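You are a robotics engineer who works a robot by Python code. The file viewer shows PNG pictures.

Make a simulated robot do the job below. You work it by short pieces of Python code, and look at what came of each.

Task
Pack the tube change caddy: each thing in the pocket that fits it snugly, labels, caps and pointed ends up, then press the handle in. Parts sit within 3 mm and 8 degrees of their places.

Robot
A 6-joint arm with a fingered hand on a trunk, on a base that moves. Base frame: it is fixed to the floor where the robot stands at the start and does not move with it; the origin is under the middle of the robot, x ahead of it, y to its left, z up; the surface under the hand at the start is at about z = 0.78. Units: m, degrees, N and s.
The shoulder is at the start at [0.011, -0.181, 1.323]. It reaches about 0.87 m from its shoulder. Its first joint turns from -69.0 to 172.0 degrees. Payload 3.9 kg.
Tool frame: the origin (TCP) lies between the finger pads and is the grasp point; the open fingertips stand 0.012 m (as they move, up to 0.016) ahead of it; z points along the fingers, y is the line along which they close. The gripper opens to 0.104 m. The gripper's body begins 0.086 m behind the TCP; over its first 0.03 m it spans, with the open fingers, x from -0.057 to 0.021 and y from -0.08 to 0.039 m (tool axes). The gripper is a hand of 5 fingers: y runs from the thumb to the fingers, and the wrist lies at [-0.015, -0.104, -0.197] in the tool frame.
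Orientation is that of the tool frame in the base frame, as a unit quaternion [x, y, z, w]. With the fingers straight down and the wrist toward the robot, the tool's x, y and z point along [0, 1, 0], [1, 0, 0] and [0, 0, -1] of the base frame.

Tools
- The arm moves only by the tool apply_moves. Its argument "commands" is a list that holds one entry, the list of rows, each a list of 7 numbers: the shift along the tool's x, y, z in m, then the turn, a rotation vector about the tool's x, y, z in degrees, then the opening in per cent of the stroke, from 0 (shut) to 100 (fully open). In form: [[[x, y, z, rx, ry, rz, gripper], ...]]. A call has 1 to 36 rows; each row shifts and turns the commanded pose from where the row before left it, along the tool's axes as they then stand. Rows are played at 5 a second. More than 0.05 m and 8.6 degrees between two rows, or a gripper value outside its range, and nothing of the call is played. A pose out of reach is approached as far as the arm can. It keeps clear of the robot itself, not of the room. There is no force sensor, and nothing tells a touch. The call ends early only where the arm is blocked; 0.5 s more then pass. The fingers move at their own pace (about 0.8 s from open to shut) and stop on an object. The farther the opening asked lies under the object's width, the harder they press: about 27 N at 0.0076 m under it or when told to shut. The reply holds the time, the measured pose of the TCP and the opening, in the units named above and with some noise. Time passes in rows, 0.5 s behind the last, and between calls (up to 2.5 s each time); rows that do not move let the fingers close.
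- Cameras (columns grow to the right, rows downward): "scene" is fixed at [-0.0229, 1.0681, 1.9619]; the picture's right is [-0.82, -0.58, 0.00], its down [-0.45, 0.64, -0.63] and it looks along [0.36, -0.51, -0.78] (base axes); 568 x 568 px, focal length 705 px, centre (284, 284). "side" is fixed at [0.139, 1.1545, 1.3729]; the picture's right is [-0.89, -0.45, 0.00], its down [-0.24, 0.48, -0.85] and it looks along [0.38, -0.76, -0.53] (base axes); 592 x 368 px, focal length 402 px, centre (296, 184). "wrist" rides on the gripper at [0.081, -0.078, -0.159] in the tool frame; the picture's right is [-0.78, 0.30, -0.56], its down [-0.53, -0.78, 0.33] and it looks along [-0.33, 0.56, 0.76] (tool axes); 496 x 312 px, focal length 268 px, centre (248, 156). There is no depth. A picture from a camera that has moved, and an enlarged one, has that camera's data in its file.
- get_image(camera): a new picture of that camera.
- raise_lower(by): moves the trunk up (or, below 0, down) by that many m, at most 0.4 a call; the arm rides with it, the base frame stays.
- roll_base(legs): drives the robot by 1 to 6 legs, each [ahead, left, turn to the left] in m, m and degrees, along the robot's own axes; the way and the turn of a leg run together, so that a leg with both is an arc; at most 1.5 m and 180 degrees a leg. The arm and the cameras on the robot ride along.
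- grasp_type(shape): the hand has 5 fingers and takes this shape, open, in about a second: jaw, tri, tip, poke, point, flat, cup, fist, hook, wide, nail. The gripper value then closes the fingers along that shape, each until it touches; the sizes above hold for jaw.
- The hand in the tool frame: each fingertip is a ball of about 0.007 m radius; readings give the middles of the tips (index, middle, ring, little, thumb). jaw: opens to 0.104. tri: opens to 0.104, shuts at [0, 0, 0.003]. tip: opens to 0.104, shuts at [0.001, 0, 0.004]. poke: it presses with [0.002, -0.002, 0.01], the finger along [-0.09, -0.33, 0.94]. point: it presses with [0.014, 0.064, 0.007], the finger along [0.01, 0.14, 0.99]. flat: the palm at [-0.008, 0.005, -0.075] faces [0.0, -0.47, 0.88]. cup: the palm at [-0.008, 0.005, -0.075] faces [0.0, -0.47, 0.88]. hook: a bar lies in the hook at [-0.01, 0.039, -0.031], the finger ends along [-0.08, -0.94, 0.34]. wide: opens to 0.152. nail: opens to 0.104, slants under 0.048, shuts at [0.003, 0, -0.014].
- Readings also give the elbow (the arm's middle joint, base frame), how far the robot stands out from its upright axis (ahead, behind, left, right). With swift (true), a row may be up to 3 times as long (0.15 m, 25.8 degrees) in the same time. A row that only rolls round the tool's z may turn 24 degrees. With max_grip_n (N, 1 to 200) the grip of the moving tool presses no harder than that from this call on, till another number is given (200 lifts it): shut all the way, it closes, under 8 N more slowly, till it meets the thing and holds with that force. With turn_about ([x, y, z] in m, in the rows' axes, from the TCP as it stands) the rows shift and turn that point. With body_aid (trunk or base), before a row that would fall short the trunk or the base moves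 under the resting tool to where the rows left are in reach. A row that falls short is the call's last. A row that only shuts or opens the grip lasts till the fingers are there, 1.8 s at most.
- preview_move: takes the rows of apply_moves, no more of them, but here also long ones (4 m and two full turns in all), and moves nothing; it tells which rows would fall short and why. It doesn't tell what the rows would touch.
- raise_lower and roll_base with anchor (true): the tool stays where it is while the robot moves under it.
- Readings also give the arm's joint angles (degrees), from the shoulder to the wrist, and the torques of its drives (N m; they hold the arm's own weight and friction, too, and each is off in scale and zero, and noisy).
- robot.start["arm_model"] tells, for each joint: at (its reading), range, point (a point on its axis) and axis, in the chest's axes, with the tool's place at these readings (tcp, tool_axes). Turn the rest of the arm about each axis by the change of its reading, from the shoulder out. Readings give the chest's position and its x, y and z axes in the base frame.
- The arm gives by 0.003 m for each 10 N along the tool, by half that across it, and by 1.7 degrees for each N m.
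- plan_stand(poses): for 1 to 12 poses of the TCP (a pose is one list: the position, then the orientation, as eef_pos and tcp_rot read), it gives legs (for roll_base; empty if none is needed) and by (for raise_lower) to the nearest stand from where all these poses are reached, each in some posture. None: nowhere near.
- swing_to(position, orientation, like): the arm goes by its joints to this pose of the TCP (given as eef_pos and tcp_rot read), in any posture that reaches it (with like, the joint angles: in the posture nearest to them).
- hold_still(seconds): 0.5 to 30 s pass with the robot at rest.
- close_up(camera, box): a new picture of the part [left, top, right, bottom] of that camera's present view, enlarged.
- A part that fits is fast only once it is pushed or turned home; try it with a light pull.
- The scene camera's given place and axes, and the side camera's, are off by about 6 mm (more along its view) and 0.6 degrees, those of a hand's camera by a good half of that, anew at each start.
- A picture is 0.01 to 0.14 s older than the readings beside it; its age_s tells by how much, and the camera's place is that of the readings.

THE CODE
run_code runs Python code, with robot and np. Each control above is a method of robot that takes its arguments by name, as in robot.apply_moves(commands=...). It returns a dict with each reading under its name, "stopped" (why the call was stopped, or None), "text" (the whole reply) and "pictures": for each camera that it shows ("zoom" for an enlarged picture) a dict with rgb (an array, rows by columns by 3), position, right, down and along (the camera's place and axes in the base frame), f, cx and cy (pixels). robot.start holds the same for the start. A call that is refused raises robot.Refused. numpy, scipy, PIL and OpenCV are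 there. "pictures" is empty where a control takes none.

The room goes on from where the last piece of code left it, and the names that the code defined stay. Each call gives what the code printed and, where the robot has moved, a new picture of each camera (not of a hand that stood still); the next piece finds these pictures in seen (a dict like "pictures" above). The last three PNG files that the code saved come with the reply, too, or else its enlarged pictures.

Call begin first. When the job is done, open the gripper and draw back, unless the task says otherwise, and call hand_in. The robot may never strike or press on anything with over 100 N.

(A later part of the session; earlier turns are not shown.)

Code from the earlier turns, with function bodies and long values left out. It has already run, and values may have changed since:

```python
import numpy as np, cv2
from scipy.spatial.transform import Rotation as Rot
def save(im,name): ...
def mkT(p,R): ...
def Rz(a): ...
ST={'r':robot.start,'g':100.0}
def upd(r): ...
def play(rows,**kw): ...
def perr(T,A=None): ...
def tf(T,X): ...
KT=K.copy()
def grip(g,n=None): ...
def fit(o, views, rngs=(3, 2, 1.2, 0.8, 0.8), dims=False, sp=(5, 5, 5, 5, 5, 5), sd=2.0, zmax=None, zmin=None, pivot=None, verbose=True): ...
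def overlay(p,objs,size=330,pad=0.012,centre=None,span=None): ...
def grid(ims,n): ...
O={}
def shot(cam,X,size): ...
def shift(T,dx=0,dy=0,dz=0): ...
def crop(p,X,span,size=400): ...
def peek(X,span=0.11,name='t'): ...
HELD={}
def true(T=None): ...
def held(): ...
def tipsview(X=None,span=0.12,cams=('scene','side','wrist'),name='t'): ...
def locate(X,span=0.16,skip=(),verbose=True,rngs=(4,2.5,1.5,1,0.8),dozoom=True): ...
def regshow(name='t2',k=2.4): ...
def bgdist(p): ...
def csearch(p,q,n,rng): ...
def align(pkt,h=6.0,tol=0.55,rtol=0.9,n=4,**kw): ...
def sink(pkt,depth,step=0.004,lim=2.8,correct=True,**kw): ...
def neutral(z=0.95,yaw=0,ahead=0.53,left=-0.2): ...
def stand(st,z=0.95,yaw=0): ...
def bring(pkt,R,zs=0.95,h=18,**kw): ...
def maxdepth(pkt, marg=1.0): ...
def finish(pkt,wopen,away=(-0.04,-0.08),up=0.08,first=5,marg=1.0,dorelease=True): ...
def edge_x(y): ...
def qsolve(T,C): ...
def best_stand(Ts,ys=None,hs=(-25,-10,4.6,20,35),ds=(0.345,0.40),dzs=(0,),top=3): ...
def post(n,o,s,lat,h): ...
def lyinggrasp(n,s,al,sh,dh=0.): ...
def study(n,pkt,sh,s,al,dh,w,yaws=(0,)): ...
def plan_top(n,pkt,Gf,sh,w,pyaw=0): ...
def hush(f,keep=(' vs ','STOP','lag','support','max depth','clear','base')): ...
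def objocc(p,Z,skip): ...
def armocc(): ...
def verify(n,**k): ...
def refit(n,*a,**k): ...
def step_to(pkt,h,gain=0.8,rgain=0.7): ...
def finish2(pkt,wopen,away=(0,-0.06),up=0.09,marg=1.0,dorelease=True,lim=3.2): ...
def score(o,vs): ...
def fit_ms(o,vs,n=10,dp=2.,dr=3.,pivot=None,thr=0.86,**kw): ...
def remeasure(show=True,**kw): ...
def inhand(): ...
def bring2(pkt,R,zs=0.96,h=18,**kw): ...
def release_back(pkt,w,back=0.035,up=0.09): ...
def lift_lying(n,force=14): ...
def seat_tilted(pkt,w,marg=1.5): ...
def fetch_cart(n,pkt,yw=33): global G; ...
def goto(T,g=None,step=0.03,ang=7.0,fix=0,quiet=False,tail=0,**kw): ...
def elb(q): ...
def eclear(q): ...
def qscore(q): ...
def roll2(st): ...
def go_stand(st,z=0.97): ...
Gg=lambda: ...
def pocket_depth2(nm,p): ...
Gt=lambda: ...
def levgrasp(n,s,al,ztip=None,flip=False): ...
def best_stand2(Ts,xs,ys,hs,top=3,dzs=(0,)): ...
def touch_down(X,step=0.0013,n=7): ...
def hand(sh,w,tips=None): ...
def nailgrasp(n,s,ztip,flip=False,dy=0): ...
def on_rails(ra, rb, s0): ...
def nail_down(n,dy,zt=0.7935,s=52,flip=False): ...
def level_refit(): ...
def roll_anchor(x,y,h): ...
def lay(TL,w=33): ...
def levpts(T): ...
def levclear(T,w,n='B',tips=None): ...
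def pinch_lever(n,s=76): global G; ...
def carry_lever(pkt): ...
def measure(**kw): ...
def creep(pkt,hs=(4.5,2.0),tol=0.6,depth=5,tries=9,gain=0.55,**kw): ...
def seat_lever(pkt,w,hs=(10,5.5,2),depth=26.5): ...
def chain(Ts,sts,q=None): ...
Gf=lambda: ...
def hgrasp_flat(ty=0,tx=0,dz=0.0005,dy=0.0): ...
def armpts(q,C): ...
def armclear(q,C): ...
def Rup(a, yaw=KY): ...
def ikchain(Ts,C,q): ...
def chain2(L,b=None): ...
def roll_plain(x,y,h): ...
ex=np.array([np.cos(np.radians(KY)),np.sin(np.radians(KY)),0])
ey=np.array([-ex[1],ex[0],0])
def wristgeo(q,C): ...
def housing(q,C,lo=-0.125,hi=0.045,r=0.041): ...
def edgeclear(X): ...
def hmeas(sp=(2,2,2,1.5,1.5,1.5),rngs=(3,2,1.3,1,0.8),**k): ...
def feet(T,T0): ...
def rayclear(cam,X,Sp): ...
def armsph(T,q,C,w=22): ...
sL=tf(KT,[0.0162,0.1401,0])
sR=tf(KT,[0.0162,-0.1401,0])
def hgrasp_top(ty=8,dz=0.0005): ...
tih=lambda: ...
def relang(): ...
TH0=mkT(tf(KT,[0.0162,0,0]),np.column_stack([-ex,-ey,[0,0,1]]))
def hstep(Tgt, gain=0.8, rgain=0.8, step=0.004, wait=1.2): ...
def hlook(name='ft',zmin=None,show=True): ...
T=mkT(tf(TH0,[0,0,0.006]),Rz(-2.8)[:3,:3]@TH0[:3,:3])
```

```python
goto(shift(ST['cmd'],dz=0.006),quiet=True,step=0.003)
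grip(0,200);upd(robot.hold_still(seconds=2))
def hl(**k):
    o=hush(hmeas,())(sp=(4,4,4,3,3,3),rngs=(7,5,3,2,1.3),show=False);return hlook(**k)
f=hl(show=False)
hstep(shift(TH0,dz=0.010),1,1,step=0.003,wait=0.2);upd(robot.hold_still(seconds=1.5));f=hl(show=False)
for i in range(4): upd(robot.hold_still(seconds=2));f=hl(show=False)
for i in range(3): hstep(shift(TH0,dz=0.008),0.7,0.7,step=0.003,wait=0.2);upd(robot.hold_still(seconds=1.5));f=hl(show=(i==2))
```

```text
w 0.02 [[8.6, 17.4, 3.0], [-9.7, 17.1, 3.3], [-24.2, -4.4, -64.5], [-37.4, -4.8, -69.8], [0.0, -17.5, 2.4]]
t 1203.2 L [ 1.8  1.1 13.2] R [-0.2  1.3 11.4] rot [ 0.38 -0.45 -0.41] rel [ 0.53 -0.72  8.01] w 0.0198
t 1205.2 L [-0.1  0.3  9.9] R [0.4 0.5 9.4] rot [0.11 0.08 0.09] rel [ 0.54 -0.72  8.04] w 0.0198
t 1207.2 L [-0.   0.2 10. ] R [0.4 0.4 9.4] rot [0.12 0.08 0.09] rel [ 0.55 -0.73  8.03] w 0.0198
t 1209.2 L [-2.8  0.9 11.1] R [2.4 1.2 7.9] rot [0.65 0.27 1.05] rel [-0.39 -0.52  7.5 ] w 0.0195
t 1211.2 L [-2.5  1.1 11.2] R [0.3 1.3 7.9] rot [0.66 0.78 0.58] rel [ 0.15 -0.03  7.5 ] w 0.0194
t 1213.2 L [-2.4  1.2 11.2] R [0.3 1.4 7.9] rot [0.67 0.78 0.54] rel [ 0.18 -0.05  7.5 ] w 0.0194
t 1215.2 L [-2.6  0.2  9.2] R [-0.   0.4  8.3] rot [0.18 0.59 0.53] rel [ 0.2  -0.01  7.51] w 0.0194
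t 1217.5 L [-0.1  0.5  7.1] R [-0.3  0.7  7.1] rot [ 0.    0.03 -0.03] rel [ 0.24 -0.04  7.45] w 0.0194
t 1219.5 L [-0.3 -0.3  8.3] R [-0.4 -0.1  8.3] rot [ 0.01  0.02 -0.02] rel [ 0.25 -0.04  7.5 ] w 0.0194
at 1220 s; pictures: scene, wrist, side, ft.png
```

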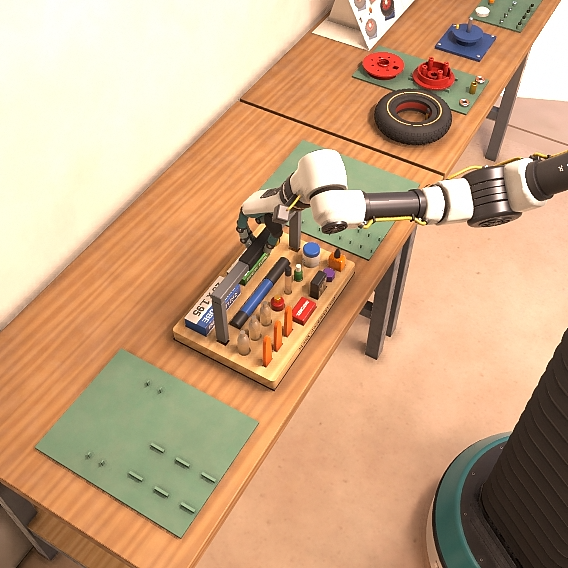

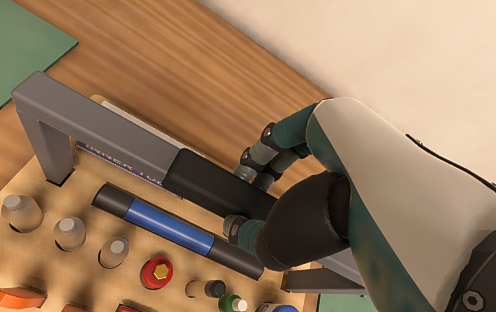

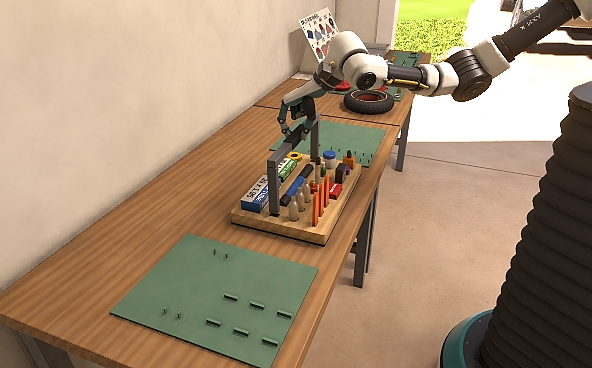

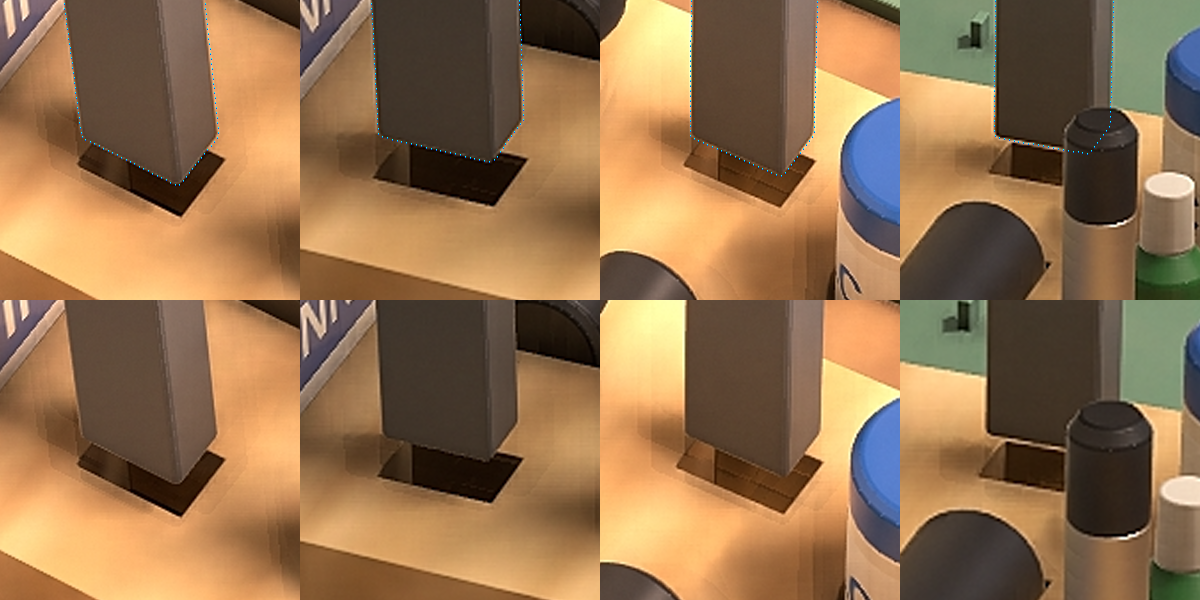

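```python
def hst(h,g=0.6,rg=0.6,wait=0.6):
    hstep(shift(TH0,dz=h/1000),g,rg,step=0.002,wait=wait);return hl(show=False)
f=hst(4.5);ok=False
for i in range(10):
    f=hst(1.8)
    if np.abs(f[:,0]).max()<0.5 and np.abs(f[:,1]).max()<0.55 and f[:,2].max()<2.8: ok=True;break
if ok:
    goto(shift(ST['cmd'],dz=-(f[:,2].mean()+2.5)/1000),step=0.002,quiet=True,tail=2);f=hlook(zmin=KT[2,3]+0.001)
else: f=hlook()
```

```text
t 1220.7 L [ 3.  -0.2  5.1] R [-1.5  0.1  5.5] rot [-0.07 -0.18 -0.92] rel [ 1.09 -0.12  7.51] w 0.019
t 1221.8 L [ 1.4 -0.3  1. ] R [-0.2 -0.1  1.8] rot [-0.17 -0.09 -0.33] rel [ 1.05 -0.21  7.6 ] w 0.0189
t 1222.7 L [-3.  -0.8  0.4] R [ 5.  -0.4  2.1] rot [-0.34 -0.32  1.65] rel [-0.96 -0.46  7.79] w 0.0184
t 1223.8 L [1.5 0.3 1.3] R [0.  0.5 2.3] rot [-0.21 -0.3  -0.3 ] rel [ 0.19 -0.3   8.18] w 0.0184
t 1224.7 L [ 1.5 -0.2  1.6] R [-0.  -0.   2.6] rot [-0.19 -0.31 -0.32] rel [ 0.18 -0.32  8.16] w 0.0184
t 1225.6 L [-1.  -0.8  1.1] R [-0.1 -0.6  2.1] rot [-0.19  0.3   0.19] rel [ 0.21 -0.3   8.2 ] w 0.0184
t 1226.5 L [-0.2  0.   2.1] R [-1.1  0.2  2.5] rot [-0.08  0.14 -0.19] rel [ 0.23 -0.31  8.13] w 0.0184
t 1227.4 L [ 0.3 -0.4  1.9] R [-0.5 -0.2  2.2] rot [-0.06  0.12 -0.18] rel [ 0.21 -0.33  8.12] w 0.0184
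t 1228.3 L [-0.6 -0.1  2.4] R [-0.   0.1  1.5] rot [0.18 0.02 0.12] rel [ 0.22 -0.34  8.09] w 0.0184
t 1229.2 L [-0.4  0.6  1.6] R [0.2 0.8 0.1] rot [0.31 0.09 0.13] rel [ 0.22 -0.27  7.96] w 0.0184
t 1230.1 L [2.9 0.3 1.3] R [-0.2  0.6 -2.7] rot [ 0.82  0.44 -0.64] rel [1.03 0.07 7.44] w 0.0186
t 1230.1 L [2.9 0.3 1.3] R [-0.2  0.6 -2.7] rot [ 0.82  0.43 -0.64] rel [1.03 0.06 7.44] w 0.0186
at 1230 s; pictures: scene, wrist, side, ft.png
```

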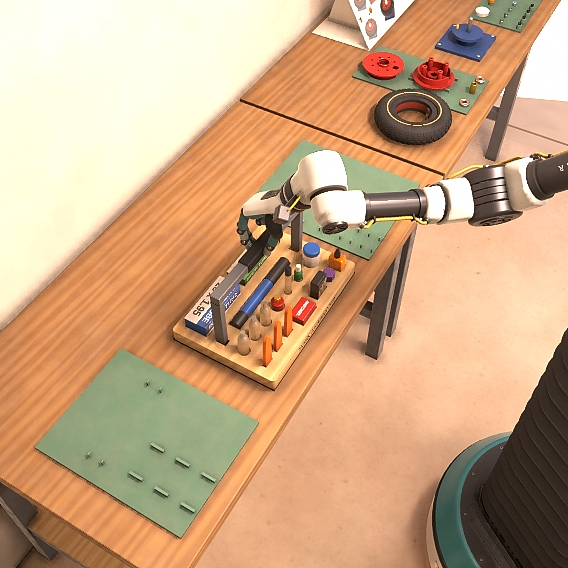

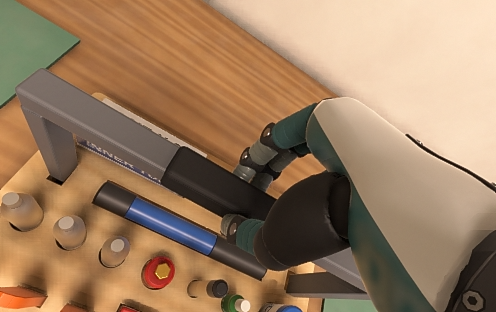

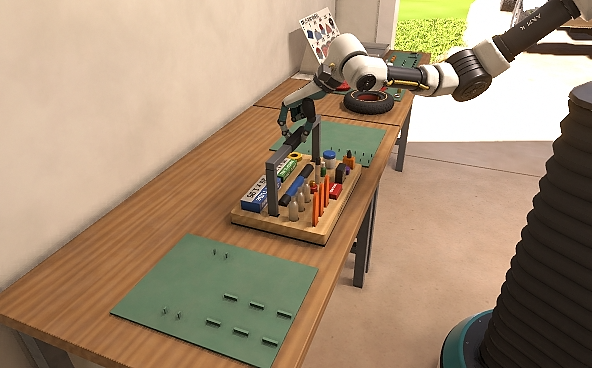

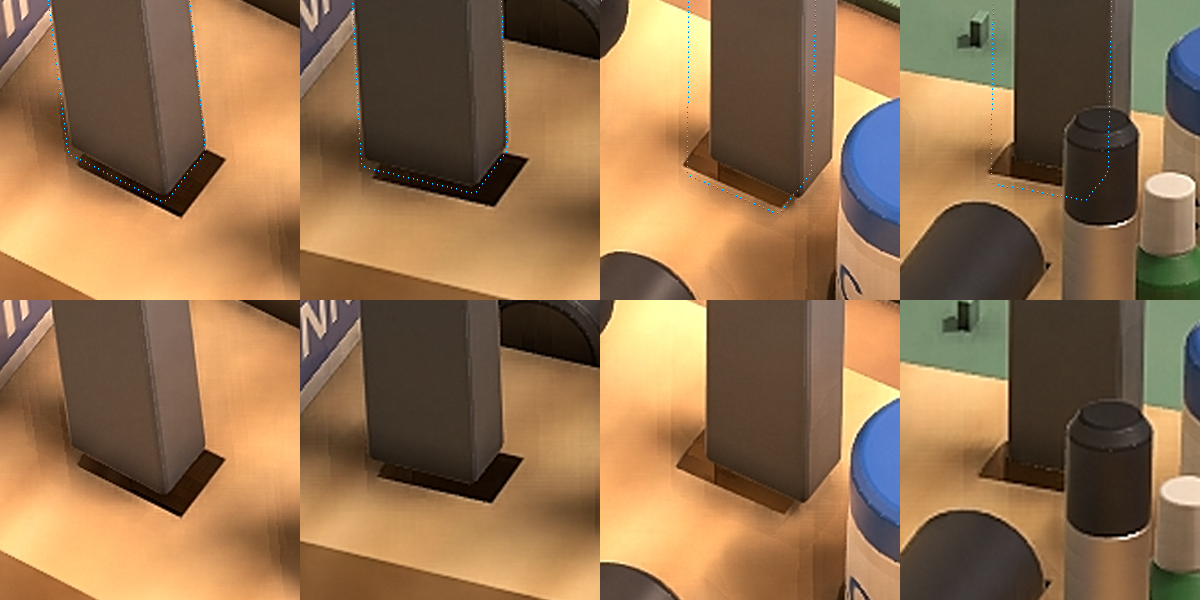

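```python
def hlook(name='ft',zmin=None,show=False,quiet=False):
    kw={} if zmin is None else dict(zmin=zmin)
    T0_=held()['T'].copy();hush(hmeas,())(show=False,**kw);vs=list(HELD['vs']);zs=[]
    for S_ in (sL,sR):
        for c in ('scene','side'): zs.append((shot(c,S_+[0,0,0.02],0.09),S_))
    V=vs+[z[0] for z in zs];best=None;piv=tf(T0_,[0,0,0.131])
    for yw,rl in [(0,0),(1.2,0),(-1.2,0),(2.5,0),(-2.5,0),(1,1),(-1,-1),(1,-1),(-1,1),(0,1.5),(0,-1.5),(3.7,0),(-3.7,0),(-2.5,-2),(2.5,2),(-2.5,2),(2.5,-2)]:
        Rr=Rot.from_rotvec(np.radians(yw)*np.array([0,0,1])+np.radians(rl)*ex).as_matrix();o=dict(O['handle'],T=mkT(piv-Rr@piv,Rr)@T0_)
        o2=hush(fit,())(o,vs,rngs=(4,2.5,1.5,1),sp=(2,2,2,1.5,1.5,1.5),**kw);o=o2 if isinstance(o2,dict) else o
        o2=hush(fit,())(o,V,rngs=(2,1.3,1,0.8),sp=(1,1,1,.5,.5,.5),**kw);o=o2 if isinstance(o2,dict) else o
        sc=score(o,[dict(v) for v in V])[0] if zmin is None else zscore(o,V,zmin)
        if best is None or sc>best[0]: best=(sc,o)
        if sc>0.86: break
    sc,o=best;HELD['rel']=np.linalg.inv(true())@o['T']
    f=tf(np.linalg.inv(KT)@o['T'],[[0,-0.14,0],[0,0.14,0]])*1000-[[16.2,140.1,0],[16.2,-140.1,0]]
    print('t',ST['r']['time_s'],'L',np.round(f[0],1),'R',np.round(f[1],1),'rot',np.round(-KT[:3,:3].T@perr(TH0,o['T'])[1],2),'rel',relang(),'w',ST['r']['gripper_width'],'sc',round(sc,2))
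    HELD['sc']=sc;HELD['zs']=zs
    if show: hshow(name)
    return f
def hshow(name='ft'):
    o=held();zs=HELD['zs'];save(grid([overlay(p,[o],size=300,centre=S_+[0,0,0.004],span=0.055) for p,S_ in zs]+[crop(p,S_+[0,0,0.004],0.055,300) for p,S_ in zs],4),name)
def zscore(o,V,zmin):
    # score with the legs cut at the rim
    d=o['d'].copy();cut=max(0,(zmin-o['T'][2,3])*1000);d[2]-=cut;return score(dict(o,d=d,T=o['T']@mkT([0,0,cut/1000],np.eye(3))),V)[0]
f=hlook(show=True)
```

```text
t 1230.1 L [ 3.1 -0.9  1.9] R [-4.6 -0.6  3. ] rot [-0.22  0.28 -1.57] rel [ 1.94 -0.08  8.47] w 0.0186 sc 0.9
at 1230 s; pictures: ft.png
```

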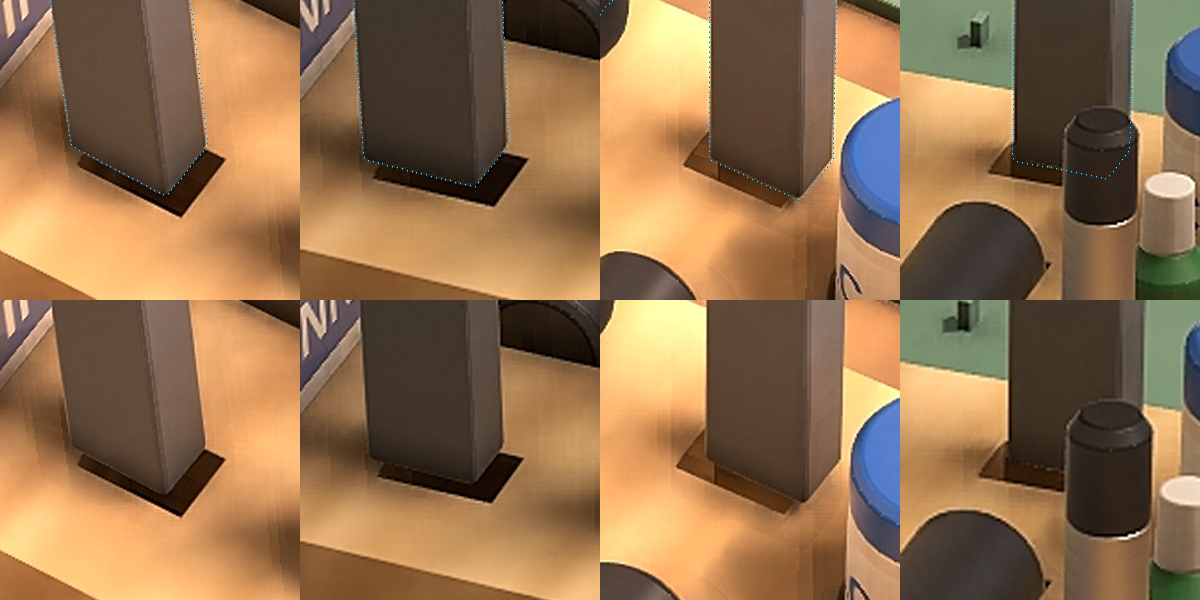

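```python
def THr(hl_,hr_):
    a=np.arcsin((hl_-hr_)/280.);Rr=Rot.from_rotvec(a*ex).as_matrix();return shift(mkT(sL-Rr@sL,Rr)@TH0,dz=hl_/1000)
def nudge(dx=0,dy=0,dz=0,yaw=0,roll=0,pitch=0,piv=None,tail=2):
    piv=tf(held()['T'],[0,0,0.131]) if piv is None else piv
    Rr=Rot.from_rotvec(np.radians(yaw)*np.array([0,0,1])+np.radians(roll)*ex+np.radians(pitch)*ey).as_matrix()
    goto(mkT(piv-Rr@piv+(dx*ex+dy*ey+[0,0,dz])/1000,Rr)@ST['cmd'],quiet=True,step=0.002,ang=0.7,tail=tail)
nudge(dz=3);hstep(THr(3,8.5),1,0.9,step=0.002,wait=0.6);f=hlook();inL=False
for i in range(14):
    rv=perr(THr(1.6,7),held()['T'])[1]
    if np.abs(f[0,:2]).max()<0.45 and f[0,2]<2.6 and np.abs(rv).max()<0.8 and HELD['sc']>0.84:
        nudge(dz=-(f[0,2]+2.8));f=hlook(zmin=KT[2,3]+0.001)
        if f[0,2]<-1.3: inL=True;break
        nudge(dz=3.5);f=hlook();continue
    if np.abs(rv).max()>0.6: hstep(THr(2,7.5),0.8,0.75,step=0.002,wait=0.5)
    else: nudge(-0.7*f[0,0],-0.7*f[0,1],0.8*(1.6-f[0,2]))
    f=hlook()
hshow();print(inL)
```

```text
t 1232.4 L [-0.9 -0.6  2.5] R [-0.3 -0.4  8.4] rot [-1.2  -0.08  0.13] rel [ 1.53 -0.09  8.4 ] w 0.0185 sc 0.88
t 1233.1 L [-0.   1.   1.7] R [0.7 1.2 7.8] rot [-1.24 -0.06  0.15] rel [ 1.54 -0.08  8.48] w 0.0185 sc 0.89
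t 1233.9 L [ 0.7 -0.7  1.9] R [ 1.3 -0.5  8.3] rot [-1.31 -0.07  0.13] rel [ 1.51 -0.06  8.53] w 0.0185 sc 0.89
t 1234.7 L [-0.2 -0.2  1.2] R [0.7 0.1 7.3] rot [-1.24 -0.09  0.18] rel [ 1.48 -0.08  8.45] w 0.0185 sc 0.88
t 1235.8 L [-5.4  2.2  0.7] R [7.3 2.7 0.2] rot [ 0.09 -0.25  2.59] rel [-0.94 -0.24  7.14] w 0.0186 sc 0.87
t 1236.7 L [-0.6 -2.4  0.2] R [-0.1 -2.1  7.9] rot [-1.58  0.43  0.1 ] rel [1.61 0.47 8.78] w 0.0183 sc 0.87
t 1237.6 L [ 0.3 -0.7  1.2] R [-1.1 -0.4 10.4] rot [-1.88  0.43 -0.3 ] rel [2.03 0.48 9.05] w 0.0183 sc 0.9
t 1238.3 L [ 0.9 -1.1  0.2] R [-0.5 -0.8  8.5] rot [-1.7   0.1  -0.31] rel [2.05 0.53 9.08] w 0.0183 sc 0.88
t 1239.0 L [-1.3  1.   3.6] R [2.2 1.2 6.3] rot [-0.56 -0.2   0.73] rel [1.45 0.27 8.66] w 0.0188 sc 0.89
t 1239.7 L [-1.2  0.3  1.7] R [1.7 0.6 6.5] rot [-0.97 -0.24  0.61] rel [1.09 0.31 8.66] w 0.0188 sc 0.88
t 1240.4 L [-0.1 -0.3  3. ] R [ 0.3 -0.1  7.6] rot [-0.94 -0.21  0.1 ] rel [1.09 0.3  8.55] w 0.0188 sc 0.88
t 1241.1 L [0.  0.4 1.9] R [0.6 0.6 6.8] rot [-0.99 -0.21  0.11] rel [1.06 0.36 8.57] w 0.0188 sc 0.88
t 1242.3 L [ 0.5  0.9 -0.5] R [2.2 1.1 0.7] rot [-0.26 -0.48  0.35] rel [0.71 0.07 7.85] w 0.0189 sc 0.87
t 1243.2 L [-4.7 -0.   0.7] R [6.  0.4 3.7] rot [-0.6  -0.3   2.19] rel [-1.    0.18  8.22] w 0.0188 sc 0.87
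t 1244.1 L [0.6 1.  3. ] R [-1.6  1.2  7.5] rot [-0.93  0.42 -0.47] rel [-0.18  0.28  8.31] w 0.0188 sc 0.9
t 1244.9 L [-0.2  0.5  2.3] R [-2.5  0.7  6.4] rot [-0.85  0.43 -0.46] rel [-0.18  0.36  8.19] w 0.0188 sc 0.87
t 1245.6 L [-0.4  0.7  2.2] R [-2.7  0.9  6.3] rot [-0.83  0.45 -0.45] rel [-0.17  0.38  8.16] w 0.0188 sc 0.87
False
at 1246 s; pictures: scene, wrist, side, ft.png
```

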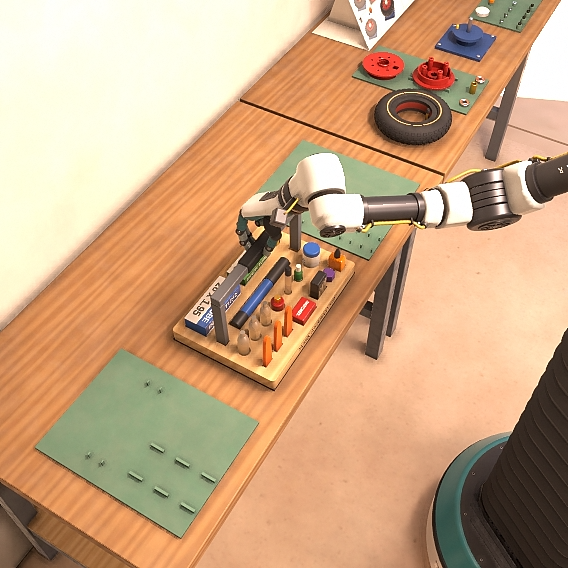

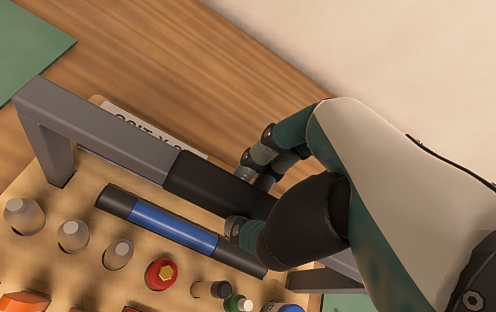

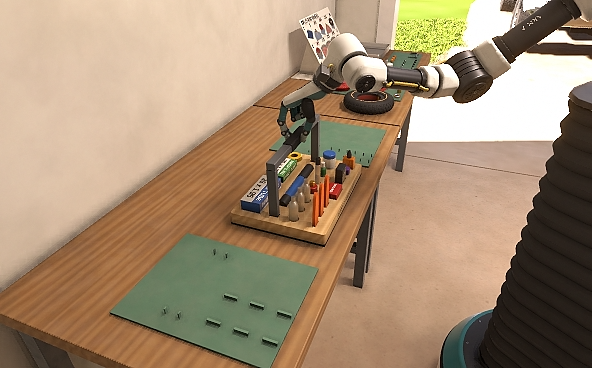

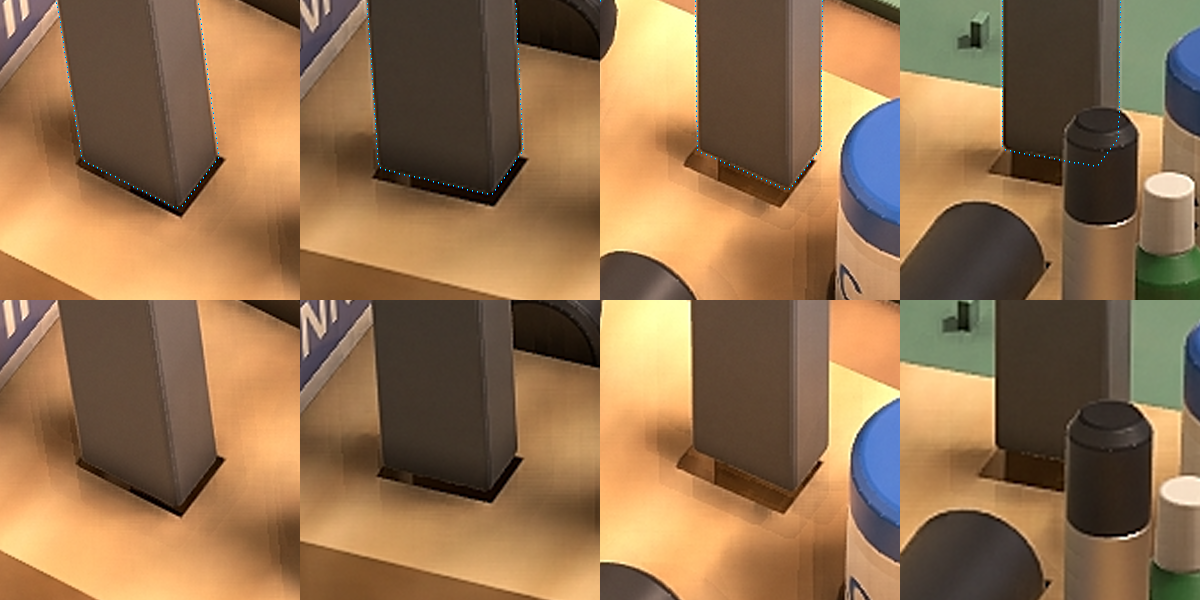

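```python
def THt(x,y,z,roll,pitch):
    Rr=Rot.from_rotvec(np.radians(roll)*ex+np.radians(pitch)*ey).as_matrix();return shift(mkT(sL-Rr@sL,Rr)@TH0,*((x*ex+y*ey+[0,0,z])/1000))
nudge(dz=4);f=hlook()
hstep(THt(-2,-2,6,-4,4),1,1,step=0.002,wait=0.8);f=hlook()
for i in range(8):
    rv=perr(THt(-2,-2,2.5,-4,4),held()['T'])[1]
    if np.abs(f[0,:2]+2).max()<0.9 and f[0,2]<3.3 and abs(rv[2])<0.9: break
    if np.abs(rv).max()>0.9: hstep(THt(-2,-2,3.5,-4,4),0.8,0.75,step=0.002,wait=0.5)
    else: nudge(0.7*(-2-f[0,0]),0.7*(-2-f[0,1]),0.8*(2.5-f[0,2]))
    f=hlook()
else: raise RuntimeError('not placed')
zm=KT[2,3]+0.001
nudge(0.4*(-2-f[0,0]),0.4*(-2-f[0,1]),-0.3-f[0,2]);f=hlook(zmin=zm)
for i in range(7):
    if f[0,2]<-1.8 or np.abs(f[0,:2]).max()>5: break
    nudge(np.clip(0.6*(1.2-f[0,0]),-1,1),np.clip(0.6*(1.2-f[0,1]),-1,1),-0.6);f=hlook(zmin=zm)
hshow()
```

```text
t 1246.6 L [0.2 0.2 5.8] R [-2.   0.4 10.2] rot [-0.9   0.42 -0.45] rel [-0.19  0.33  8.23] w 0.0188 sc 0.91
t 1248.7 L [-1.7 -3.3  5. ] R [-0.8 -2.3 25.9] rot [-4.28  3.8   0.04] rel [-0.18  0.31  8.25] w 0.0188 sc 0.87
t 1249.6 L [-1.2 -2.3  3.9] R [-0.3 -1.4 24.4] rot [-4.22  3.81  0.03] rel [-0.18  0.24  8.2 ] w 0.0188 sc 0.88
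t 1250.3 L [-2.3 -1.7  1.5] R [-1.9 -0.8 22.2] rot [-4.24  3.8  -0.07] rel [-0.05  0.3   8.19] w 0.0188 sc 0.88
t 1251.2 L [ 1.1 -0.4  0.5] R [-3.6  0.6 20.9] rot [-4.16  3.28 -1.09] rel [ 0.93 -0.1   8.07] w 0.0188 sc 0.86
t 1251.9 L [0.4 0.6 0.1] R [-3.4  1.5 19.9] rot [-4.04  3.41 -0.9 ] rel [ 0.76 -0.09  7.96] w 0.0188 sc 0.87
t 1252.6 L [0.4 0.6 0. ] R [-2.5  1.5 19.7] rot [-4.01  3.36 -0.72] rel [ 0.56 -0.05  7.92] w 0.0188 sc 0.86
t 1253.3 L [ 0.5  0.5 -0. ] R [-1.   1.3 18.1] rot [-3.71  3.45 -0.43] rel [0.24 0.04 7.65] w 0.0188 sc 0.86
t 1254.4 L [0.6 0.6 0. ] R [ 0.8  1.4 18.6] rot [-3.81  3.27 -0.06] rel [-0.12 -0.16  7.77] w 0.0188 sc 0.86
t 1255.0 L [ 0.7  0.4 -0.1] R [ 1.   1.2 18.3] rot [-3.77  3.29 -0.05] rel [-0.18 -0.22  7.73] w 0.0188 sc 0.87
t 1255.7 L [ 0.8  0.3 -0.1] R [ 2.5  1.1 18.7] rot [-3.86  3.32  0.23] rel [-0.45 -0.09  7.84] w 0.0188 sc 0.87
t 1256.4 L [ 0.7  0.4 -0.1] R [ 2.5  1.2 18.1] rot [-3.73  3.26  0.25] rel [-0.48 -0.15  7.71] w 0.0188 sc 0.87
at 1256 s; pictures: scene, wrist, side, ft.png
```

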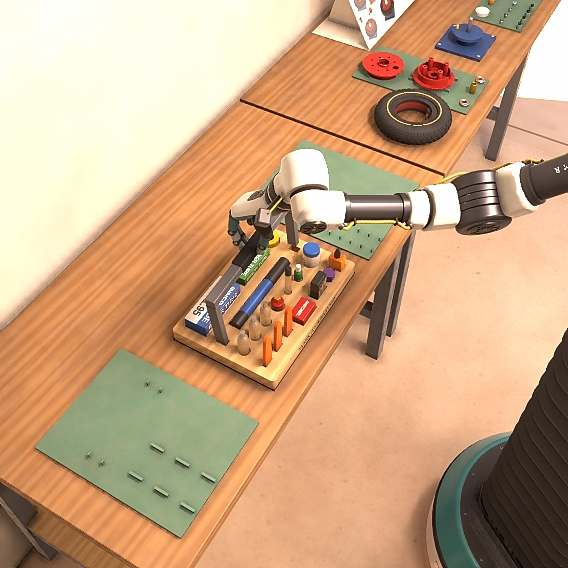

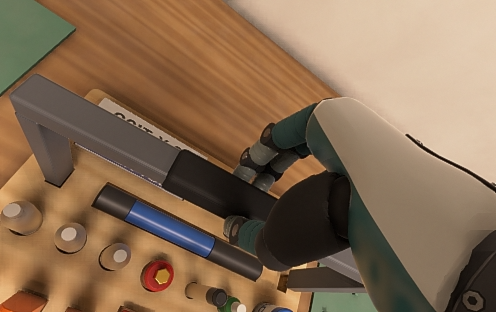

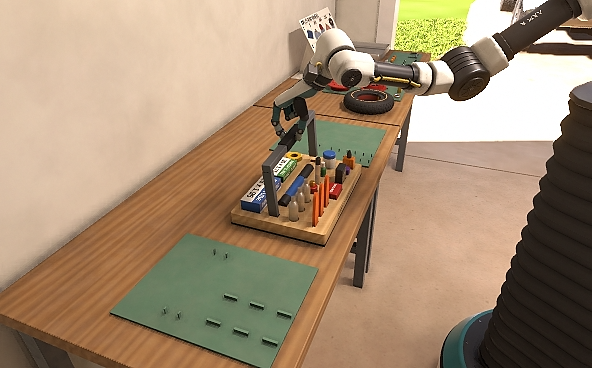

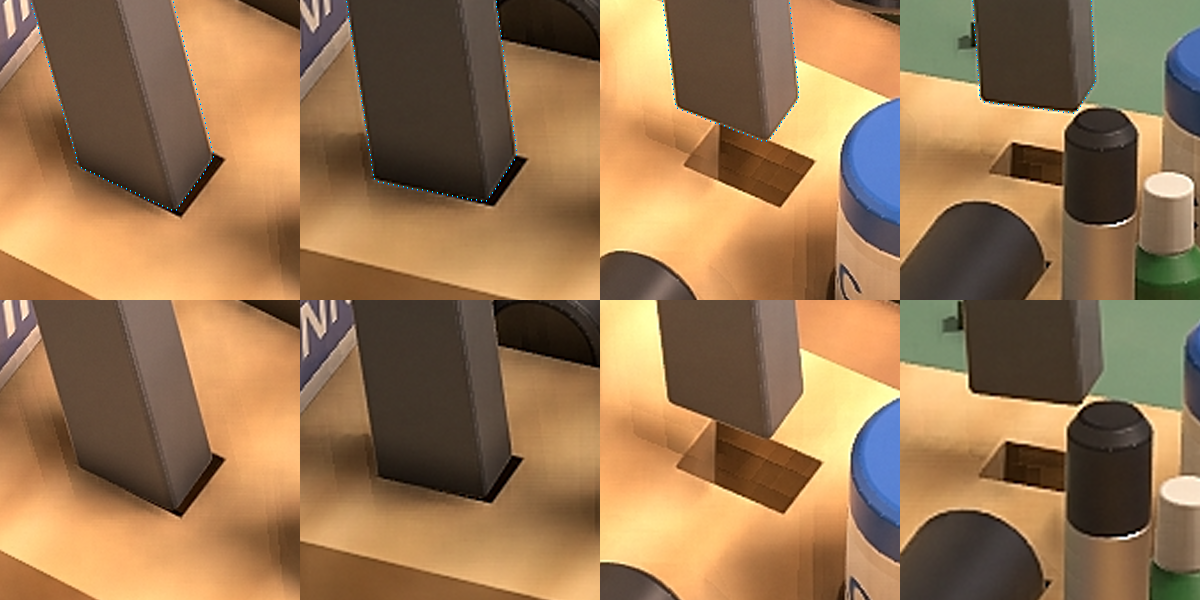

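```python
def stat():
    print('   E',np.round(ST['E'][:3]@KT[:3,:3]*(1000 if np.abs(ST['E'][:3]).max()<0.05 else 1),1),'tq',ST['r']['joint torques'],'tips',np.round(np.array(ST['r']['fingertips'])[[0,1,4]]*1000,1).tolist())
stat()
for i in range(4):
    nudge(-0.4,-0.9,0.0);f=hlook(zmin=zm);stat()
    if f[0,2]<-1.8: break
hshow()
```

```text
E [ 0.3 -3.   4.1] tq [9.83, 8.69, 0.04, 5.45, -0.29, 0.68, 0.17] tips [[8.4, 17.3, 4.4], [-9.5, 17.7, 3.3], [-0.5, -17.4, 2.9]]
t 1257.1 L [ 0.7  0.3 -0.2] R [ 2.4  1.1 17.5] rot [-3.62  3.23  0.23] rel [-0.46 -0.15  7.62] w 0.0188 sc 0.87
   E [ 0.6 -2.4  3.8] tq [9.87, 8.75, 0.03, 5.47, -0.23, 0.69, 0.24] tips [[8.4, 17.3, 4.4], [-9.5, 17.7, 3.3], [-0.5, -17.4, 2.9]]
t 1257.8 L [ 0.7  0.4 -0.1] R [ 1.9  1.  15.7] rot [-3.24  3.07  0.16] rel [-0.4  -0.31  7.24] w 0.0188 sc 0.87
   E [ 0.4 -2.4  2.9] tq [10.01, 8.92, 0.07, 5.59, -0.51, 0.6, 0.21] tips [[8.4, 17.3, 4.4], [-9.5, 17.7, 3.3], [-0.5, -17.4, 2.9]]
t 1258.9 L [ 0.7  0.5 -0.2] R [-0.7  1.1 15.1] rot [-3.11  3.36 -0.37] rel [ 0.16 -0.05  7.15] w 0.0189 sc 0.86
   E [ 0.1 -2.1  2.6] tq [10.24, 9.4, 0.05, 5.24, -0.59, 0.67, 0.09] tips [[8.4, 17.3, 4.4], [-8.8, 16.7, 2.9], [-0.5, -17.4, 2.9]]
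t 1259.5 L [ 0.6  0.5 -0.1] R [-2.3  1.2 14.9] rot [-3.06  3.39 -0.7 ] rel [ 0.52 -0.11  7.11] w 0.0189 sc 0.86
   E [-0.1 -1.4  2.6] tq [10.04, 11.23, 0.18, 5.33, -0.74, 0.58, 0.11] tips [[8.4, 17.3, 4.4], [-8.8, 16.7, 2.9], [-0.5, -17.4, 2.9]]
at 1260 s; pictures: scene, wrist, side, ft.png
```

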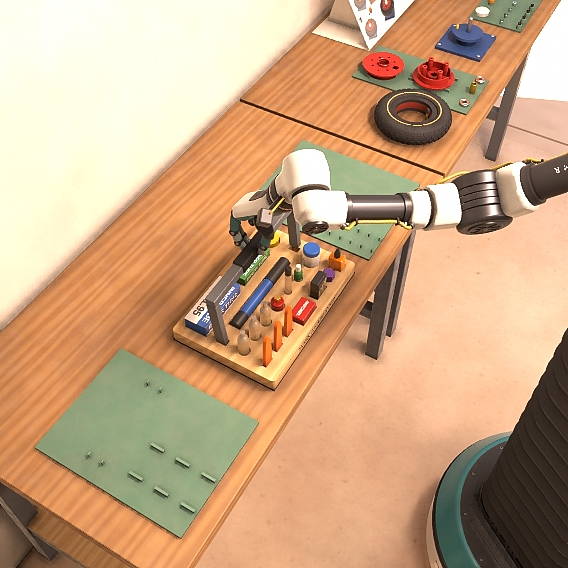

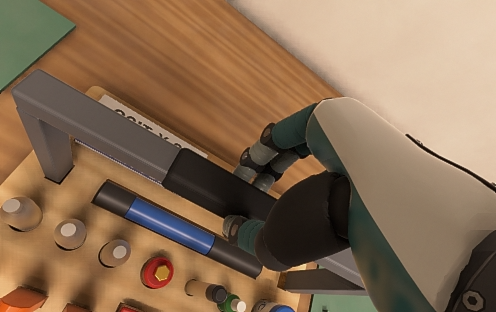

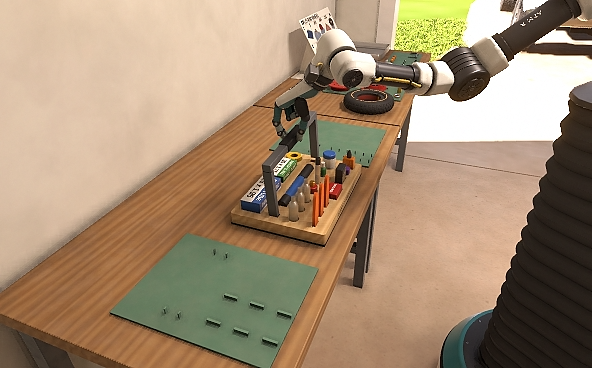

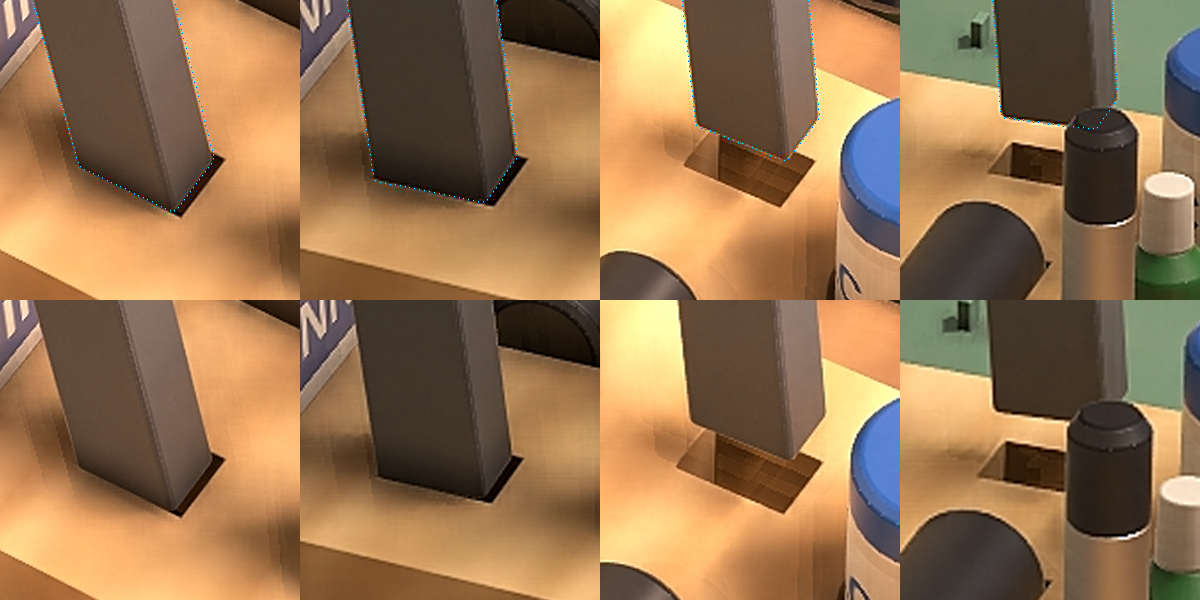

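```python
for i in range(5):
    nudge(0,-0.3,0.8);f=hlook(zmin=zm);stat()
    if f[0,2]>0.5 or np.abs(f[0,:2]-[0.6,0.5]).max()>0.45: break
hshow()
```

```text
t 1260.2 L [ 0.6  0.6 -0.1] R [-2.2  1.2 14.9] rot [-3.05  3.42 -0.67] rel [ 0.5  -0.03  7.05] w 0.0189 sc 0.86
   E [-0.1 -1.1  1.9] tq [10.14, 11.02, 0.04, 5.49, -0.8, 0.54, 0.08] tips [[8.4, 17.3, 4.4], [-8.8, 16.7, 2.9], [-0.5, -17.4, 2.9]]
t 1260.9 L [0.6 0.7 0. ] R [-3.9  1.3 15.7] rot [-3.18  3.43 -1.01] rel [ 0.84 -0.06  7.19] w 0.0189 sc 0.86
   E [-0.9 -0.6  1.4] tq [10.15, 12.18, 0.14, 5.58, -0.97, 0.56, 0.08] tips [[8.4, 17.3, 4.4], [-8.8, 16.7, 2.9], [0.6, -16.6, 3.0]]
t 1261.6 L [0.6 0.7 0. ] R [-3.3  1.3 15.9] rot [-3.23  3.62 -0.89] rel [0.78 0.13 7.24] w 0.0189 sc 0.86
   E [-0.2 -0.3  0.8] tq [10.13, 13.3, 0.11, 6.03, -1.16, 0.46, 0.08] tips [[8.4, 17.3, 4.4], [-8.8, 16.7, 2.9], [0.6, -16.6, 3.0]]
t 1262.5 L [ 0.7 -0.8  0.2] R [-3.4  0.1 18.8] rot [-3.78  3.6  -0.96] rel [0.83 0.07 7.73] w 0.0189 sc 0.86
   E [-0.1  0.   1.6] tq [10.59, 13.2, 0.08, 5.8, -1.09, 0.51, 0.02] tips [[8.4, 17.3, 4.4], [-8.8, 16.7, 2.9], [0.6, -16.6, 3.0]]
at 1263 s; pictures: scene, wrist, side, ft.png
```

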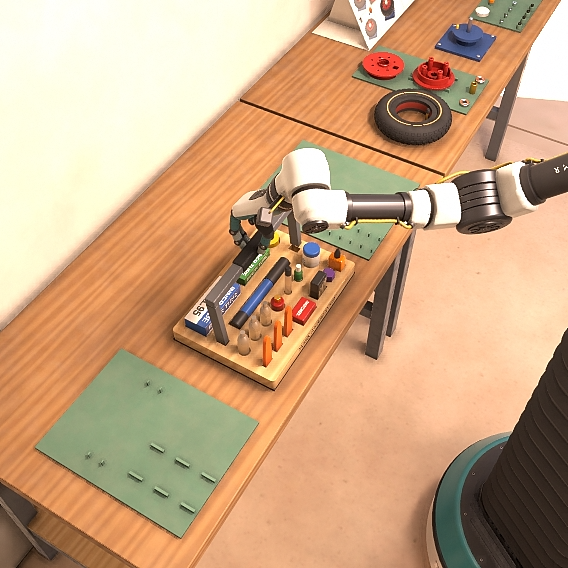

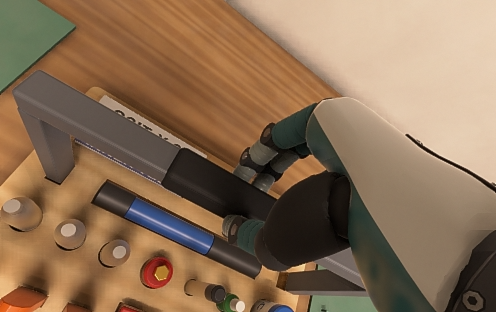

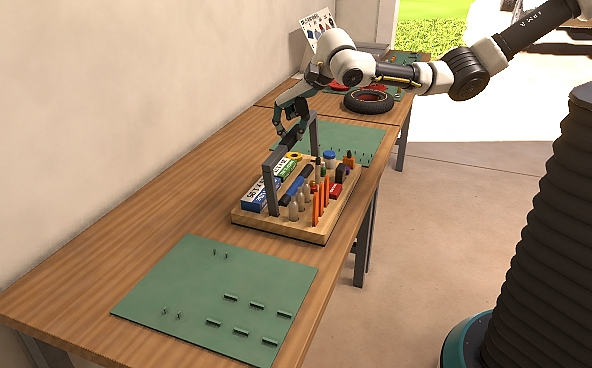

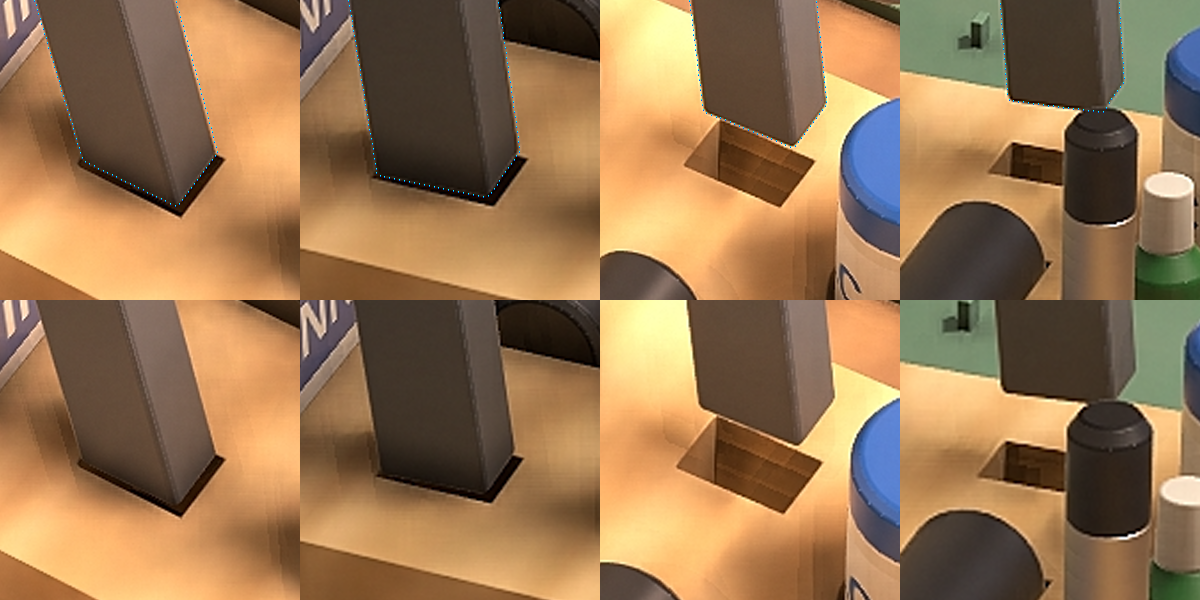

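```python
def tq2(): return ST['r']['joint torques'][1]
inL=False
for att in range(3):
    for i in range(8):
        if np.abs(f[0,:2]-[-0.1,-0.1]).max()<0.35 and f[0,2]<1.3: break
        nudge(np.clip(0.7*(-0.1-f[0,0]),-1.5,1.5),np.clip(0.6*(-0.1-f[0,1]),-1.5,1.5),0.6*(0.7-f[0,2]));f=hlook(zmin=zm)
    else: print('not centred');break
    n=0
    for i in range(4):
        nudge(0,0,-1.0);n+=1;f=hlook(zmin=zm);print('   down',tq2())
        if f[0,2]<-1.6: inL=True;break
        if np.abs(f[0,:2]).max()>1.5: break
    if inL: break
    nudge(0,0,n*1.0);f=hlook(zmin=zm)
hshow();print(inL)
```

```text
t 1263.2 L [ 0.7 -0.9  0.3] R [-4.1  0.  19.4] rot [-3.88  3.49 -1.1 ] rel [0.95 0.08 7.82] w 0.0189 sc 0.85
t 1263.9 L [ 0.4 -0.9  0. ] R [-5.1  0.  19.7] rot [-3.99  3.46 -1.24] rel [1.06 0.05 7.89] w 0.0189 sc 0.86
t 1264.6 L [0.2 0.  0.3] R [-5.   0.9 19.6] rot [-3.9   3.62 -1.18] rel [1.06 0.22 7.8 ] w 0.0188 sc 0.86
t 1265.3 L [-0.5  0.1 -0.7] R [-5.8  1.  18.6] rot [-3.9   3.65 -1.21] rel [1.07 0.24 7.79] w 0.0188 sc 0.87
   down 12.54
t 1266.0 L [-0.1 -0.1 -1.5] R [-4.9  0.8 17.8] rot [-3.94  3.7  -1.12] rel [0.98 0.29 7.82] w 0.0188 sc 0.86
   down 12.5
t 1266.7 L [-0.4 -0.4 -2.8] R [-5.6  0.6 17.2] rot [-4.05  3.66 -1.21] rel [1.04 0.21 7.94] w 0.0188 sc 0.86
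   down 12.27
True
at 1267 s; pictures: scene, wrist, side, ft.png
```

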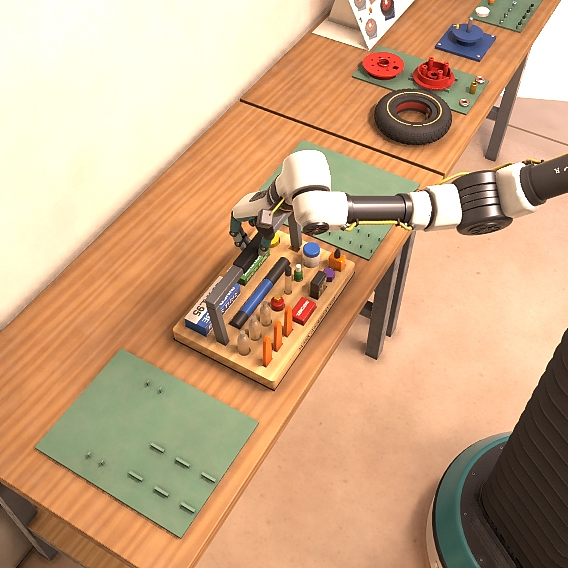

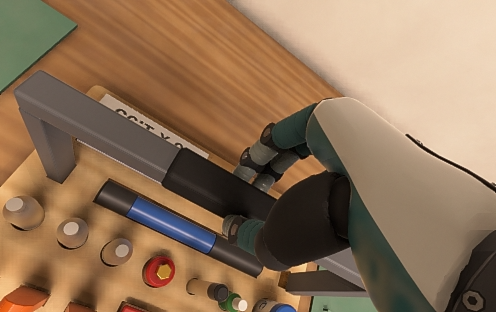

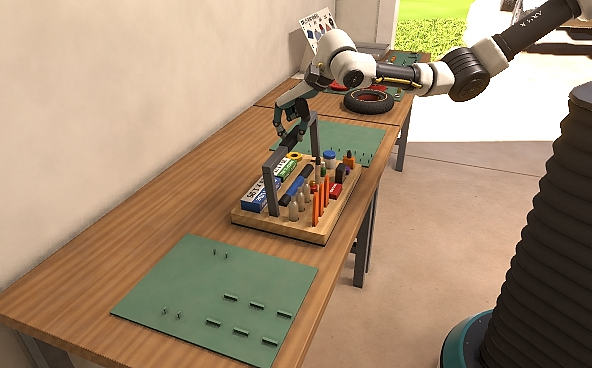

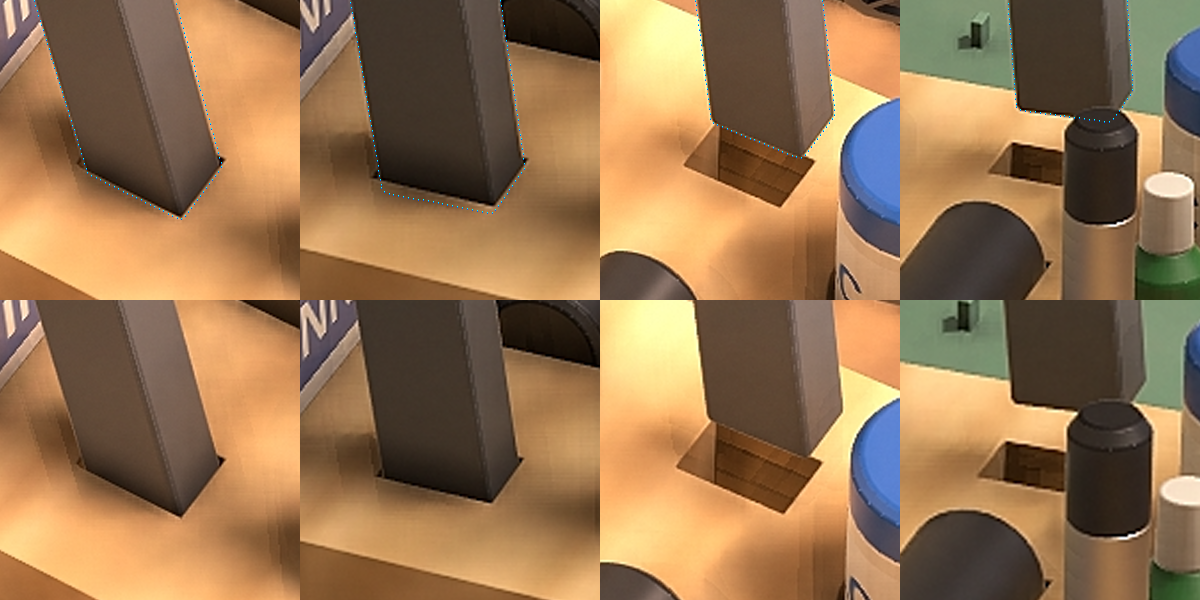

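```python
def pivL(): return tf(held()['T'],[0,-0.14,0])
def rots(): return -KT[:3,:3].T@perr(TH0,held()['T'])[1]
def swingR(xR,zR,zL,g=0.8,lim=1.4,gp=0.7):
    r_=rots();yaw=np.degrees((xR-f[1,0])/280)*g;dzL=np.clip((zL-f[0,2])*g,-1,1);roll=-np.degrees(((zR-f[1,2])*g-dzL)/280)
    nudge(-0.4*f[0,0],-0.4*f[0,1],dzL,yaw=np.clip(yaw,-lim,lim),roll=np.clip(roll,-lim,lim),pitch=np.clip(-r_[1]*gp,-lim,lim),piv=pivL())
for zR in (12,7,4,2.5,2):
    swingR(0,zR,-4.5);f=hlook(zmin=zm);print('   tq',tq2())
    if f[0,2]>-1.5: print('left came out');break
hshow()
```

```text
t 1267.8 L [-0.4 -0.2 -4.8] R [-0.2  0.5 12.1] rot [-3.46  1.95 -0.02] rel [ 0.72 -0.29  8.09] w 0.0188 sc 0.85
   tq 12.65
t 1269.3 L [-0.3 -0.4 -3.4] R [1.2 0.  8.3] rot [-2.4   0.53  0.29] rel [ 0.55 -0.3   7.96] w 0.0188 sc 0.85
   tq 12.78
t 1270.1 L [-0.3 -0.1 -4.6] R [0.5 0.2 4.1] rot [-1.78  0.21  0.17] rel [ 0.57 -0.25  7.54] w 0.0188 sc 0.84
   tq 13.31
t 1270.8 L [-0.3  0.  -4.5] R [0.7 0.3 2.5] rot [-1.44  0.13  0.2 ] rel [ 0.52 -0.27  7.88] w 0.0188 sc 0.82
   tq 12.82
t 1271.5 L [-0.3 -0.1 -4.7] R [-0.   0.2  3.1] rot [-1.59 -0.02  0.05] rel [ 0.61 -0.34  7.99] w 0.0188 sc 0.81
   tq 12.94
at 1272 s; pictures: scene, wrist, side, ft.png
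```

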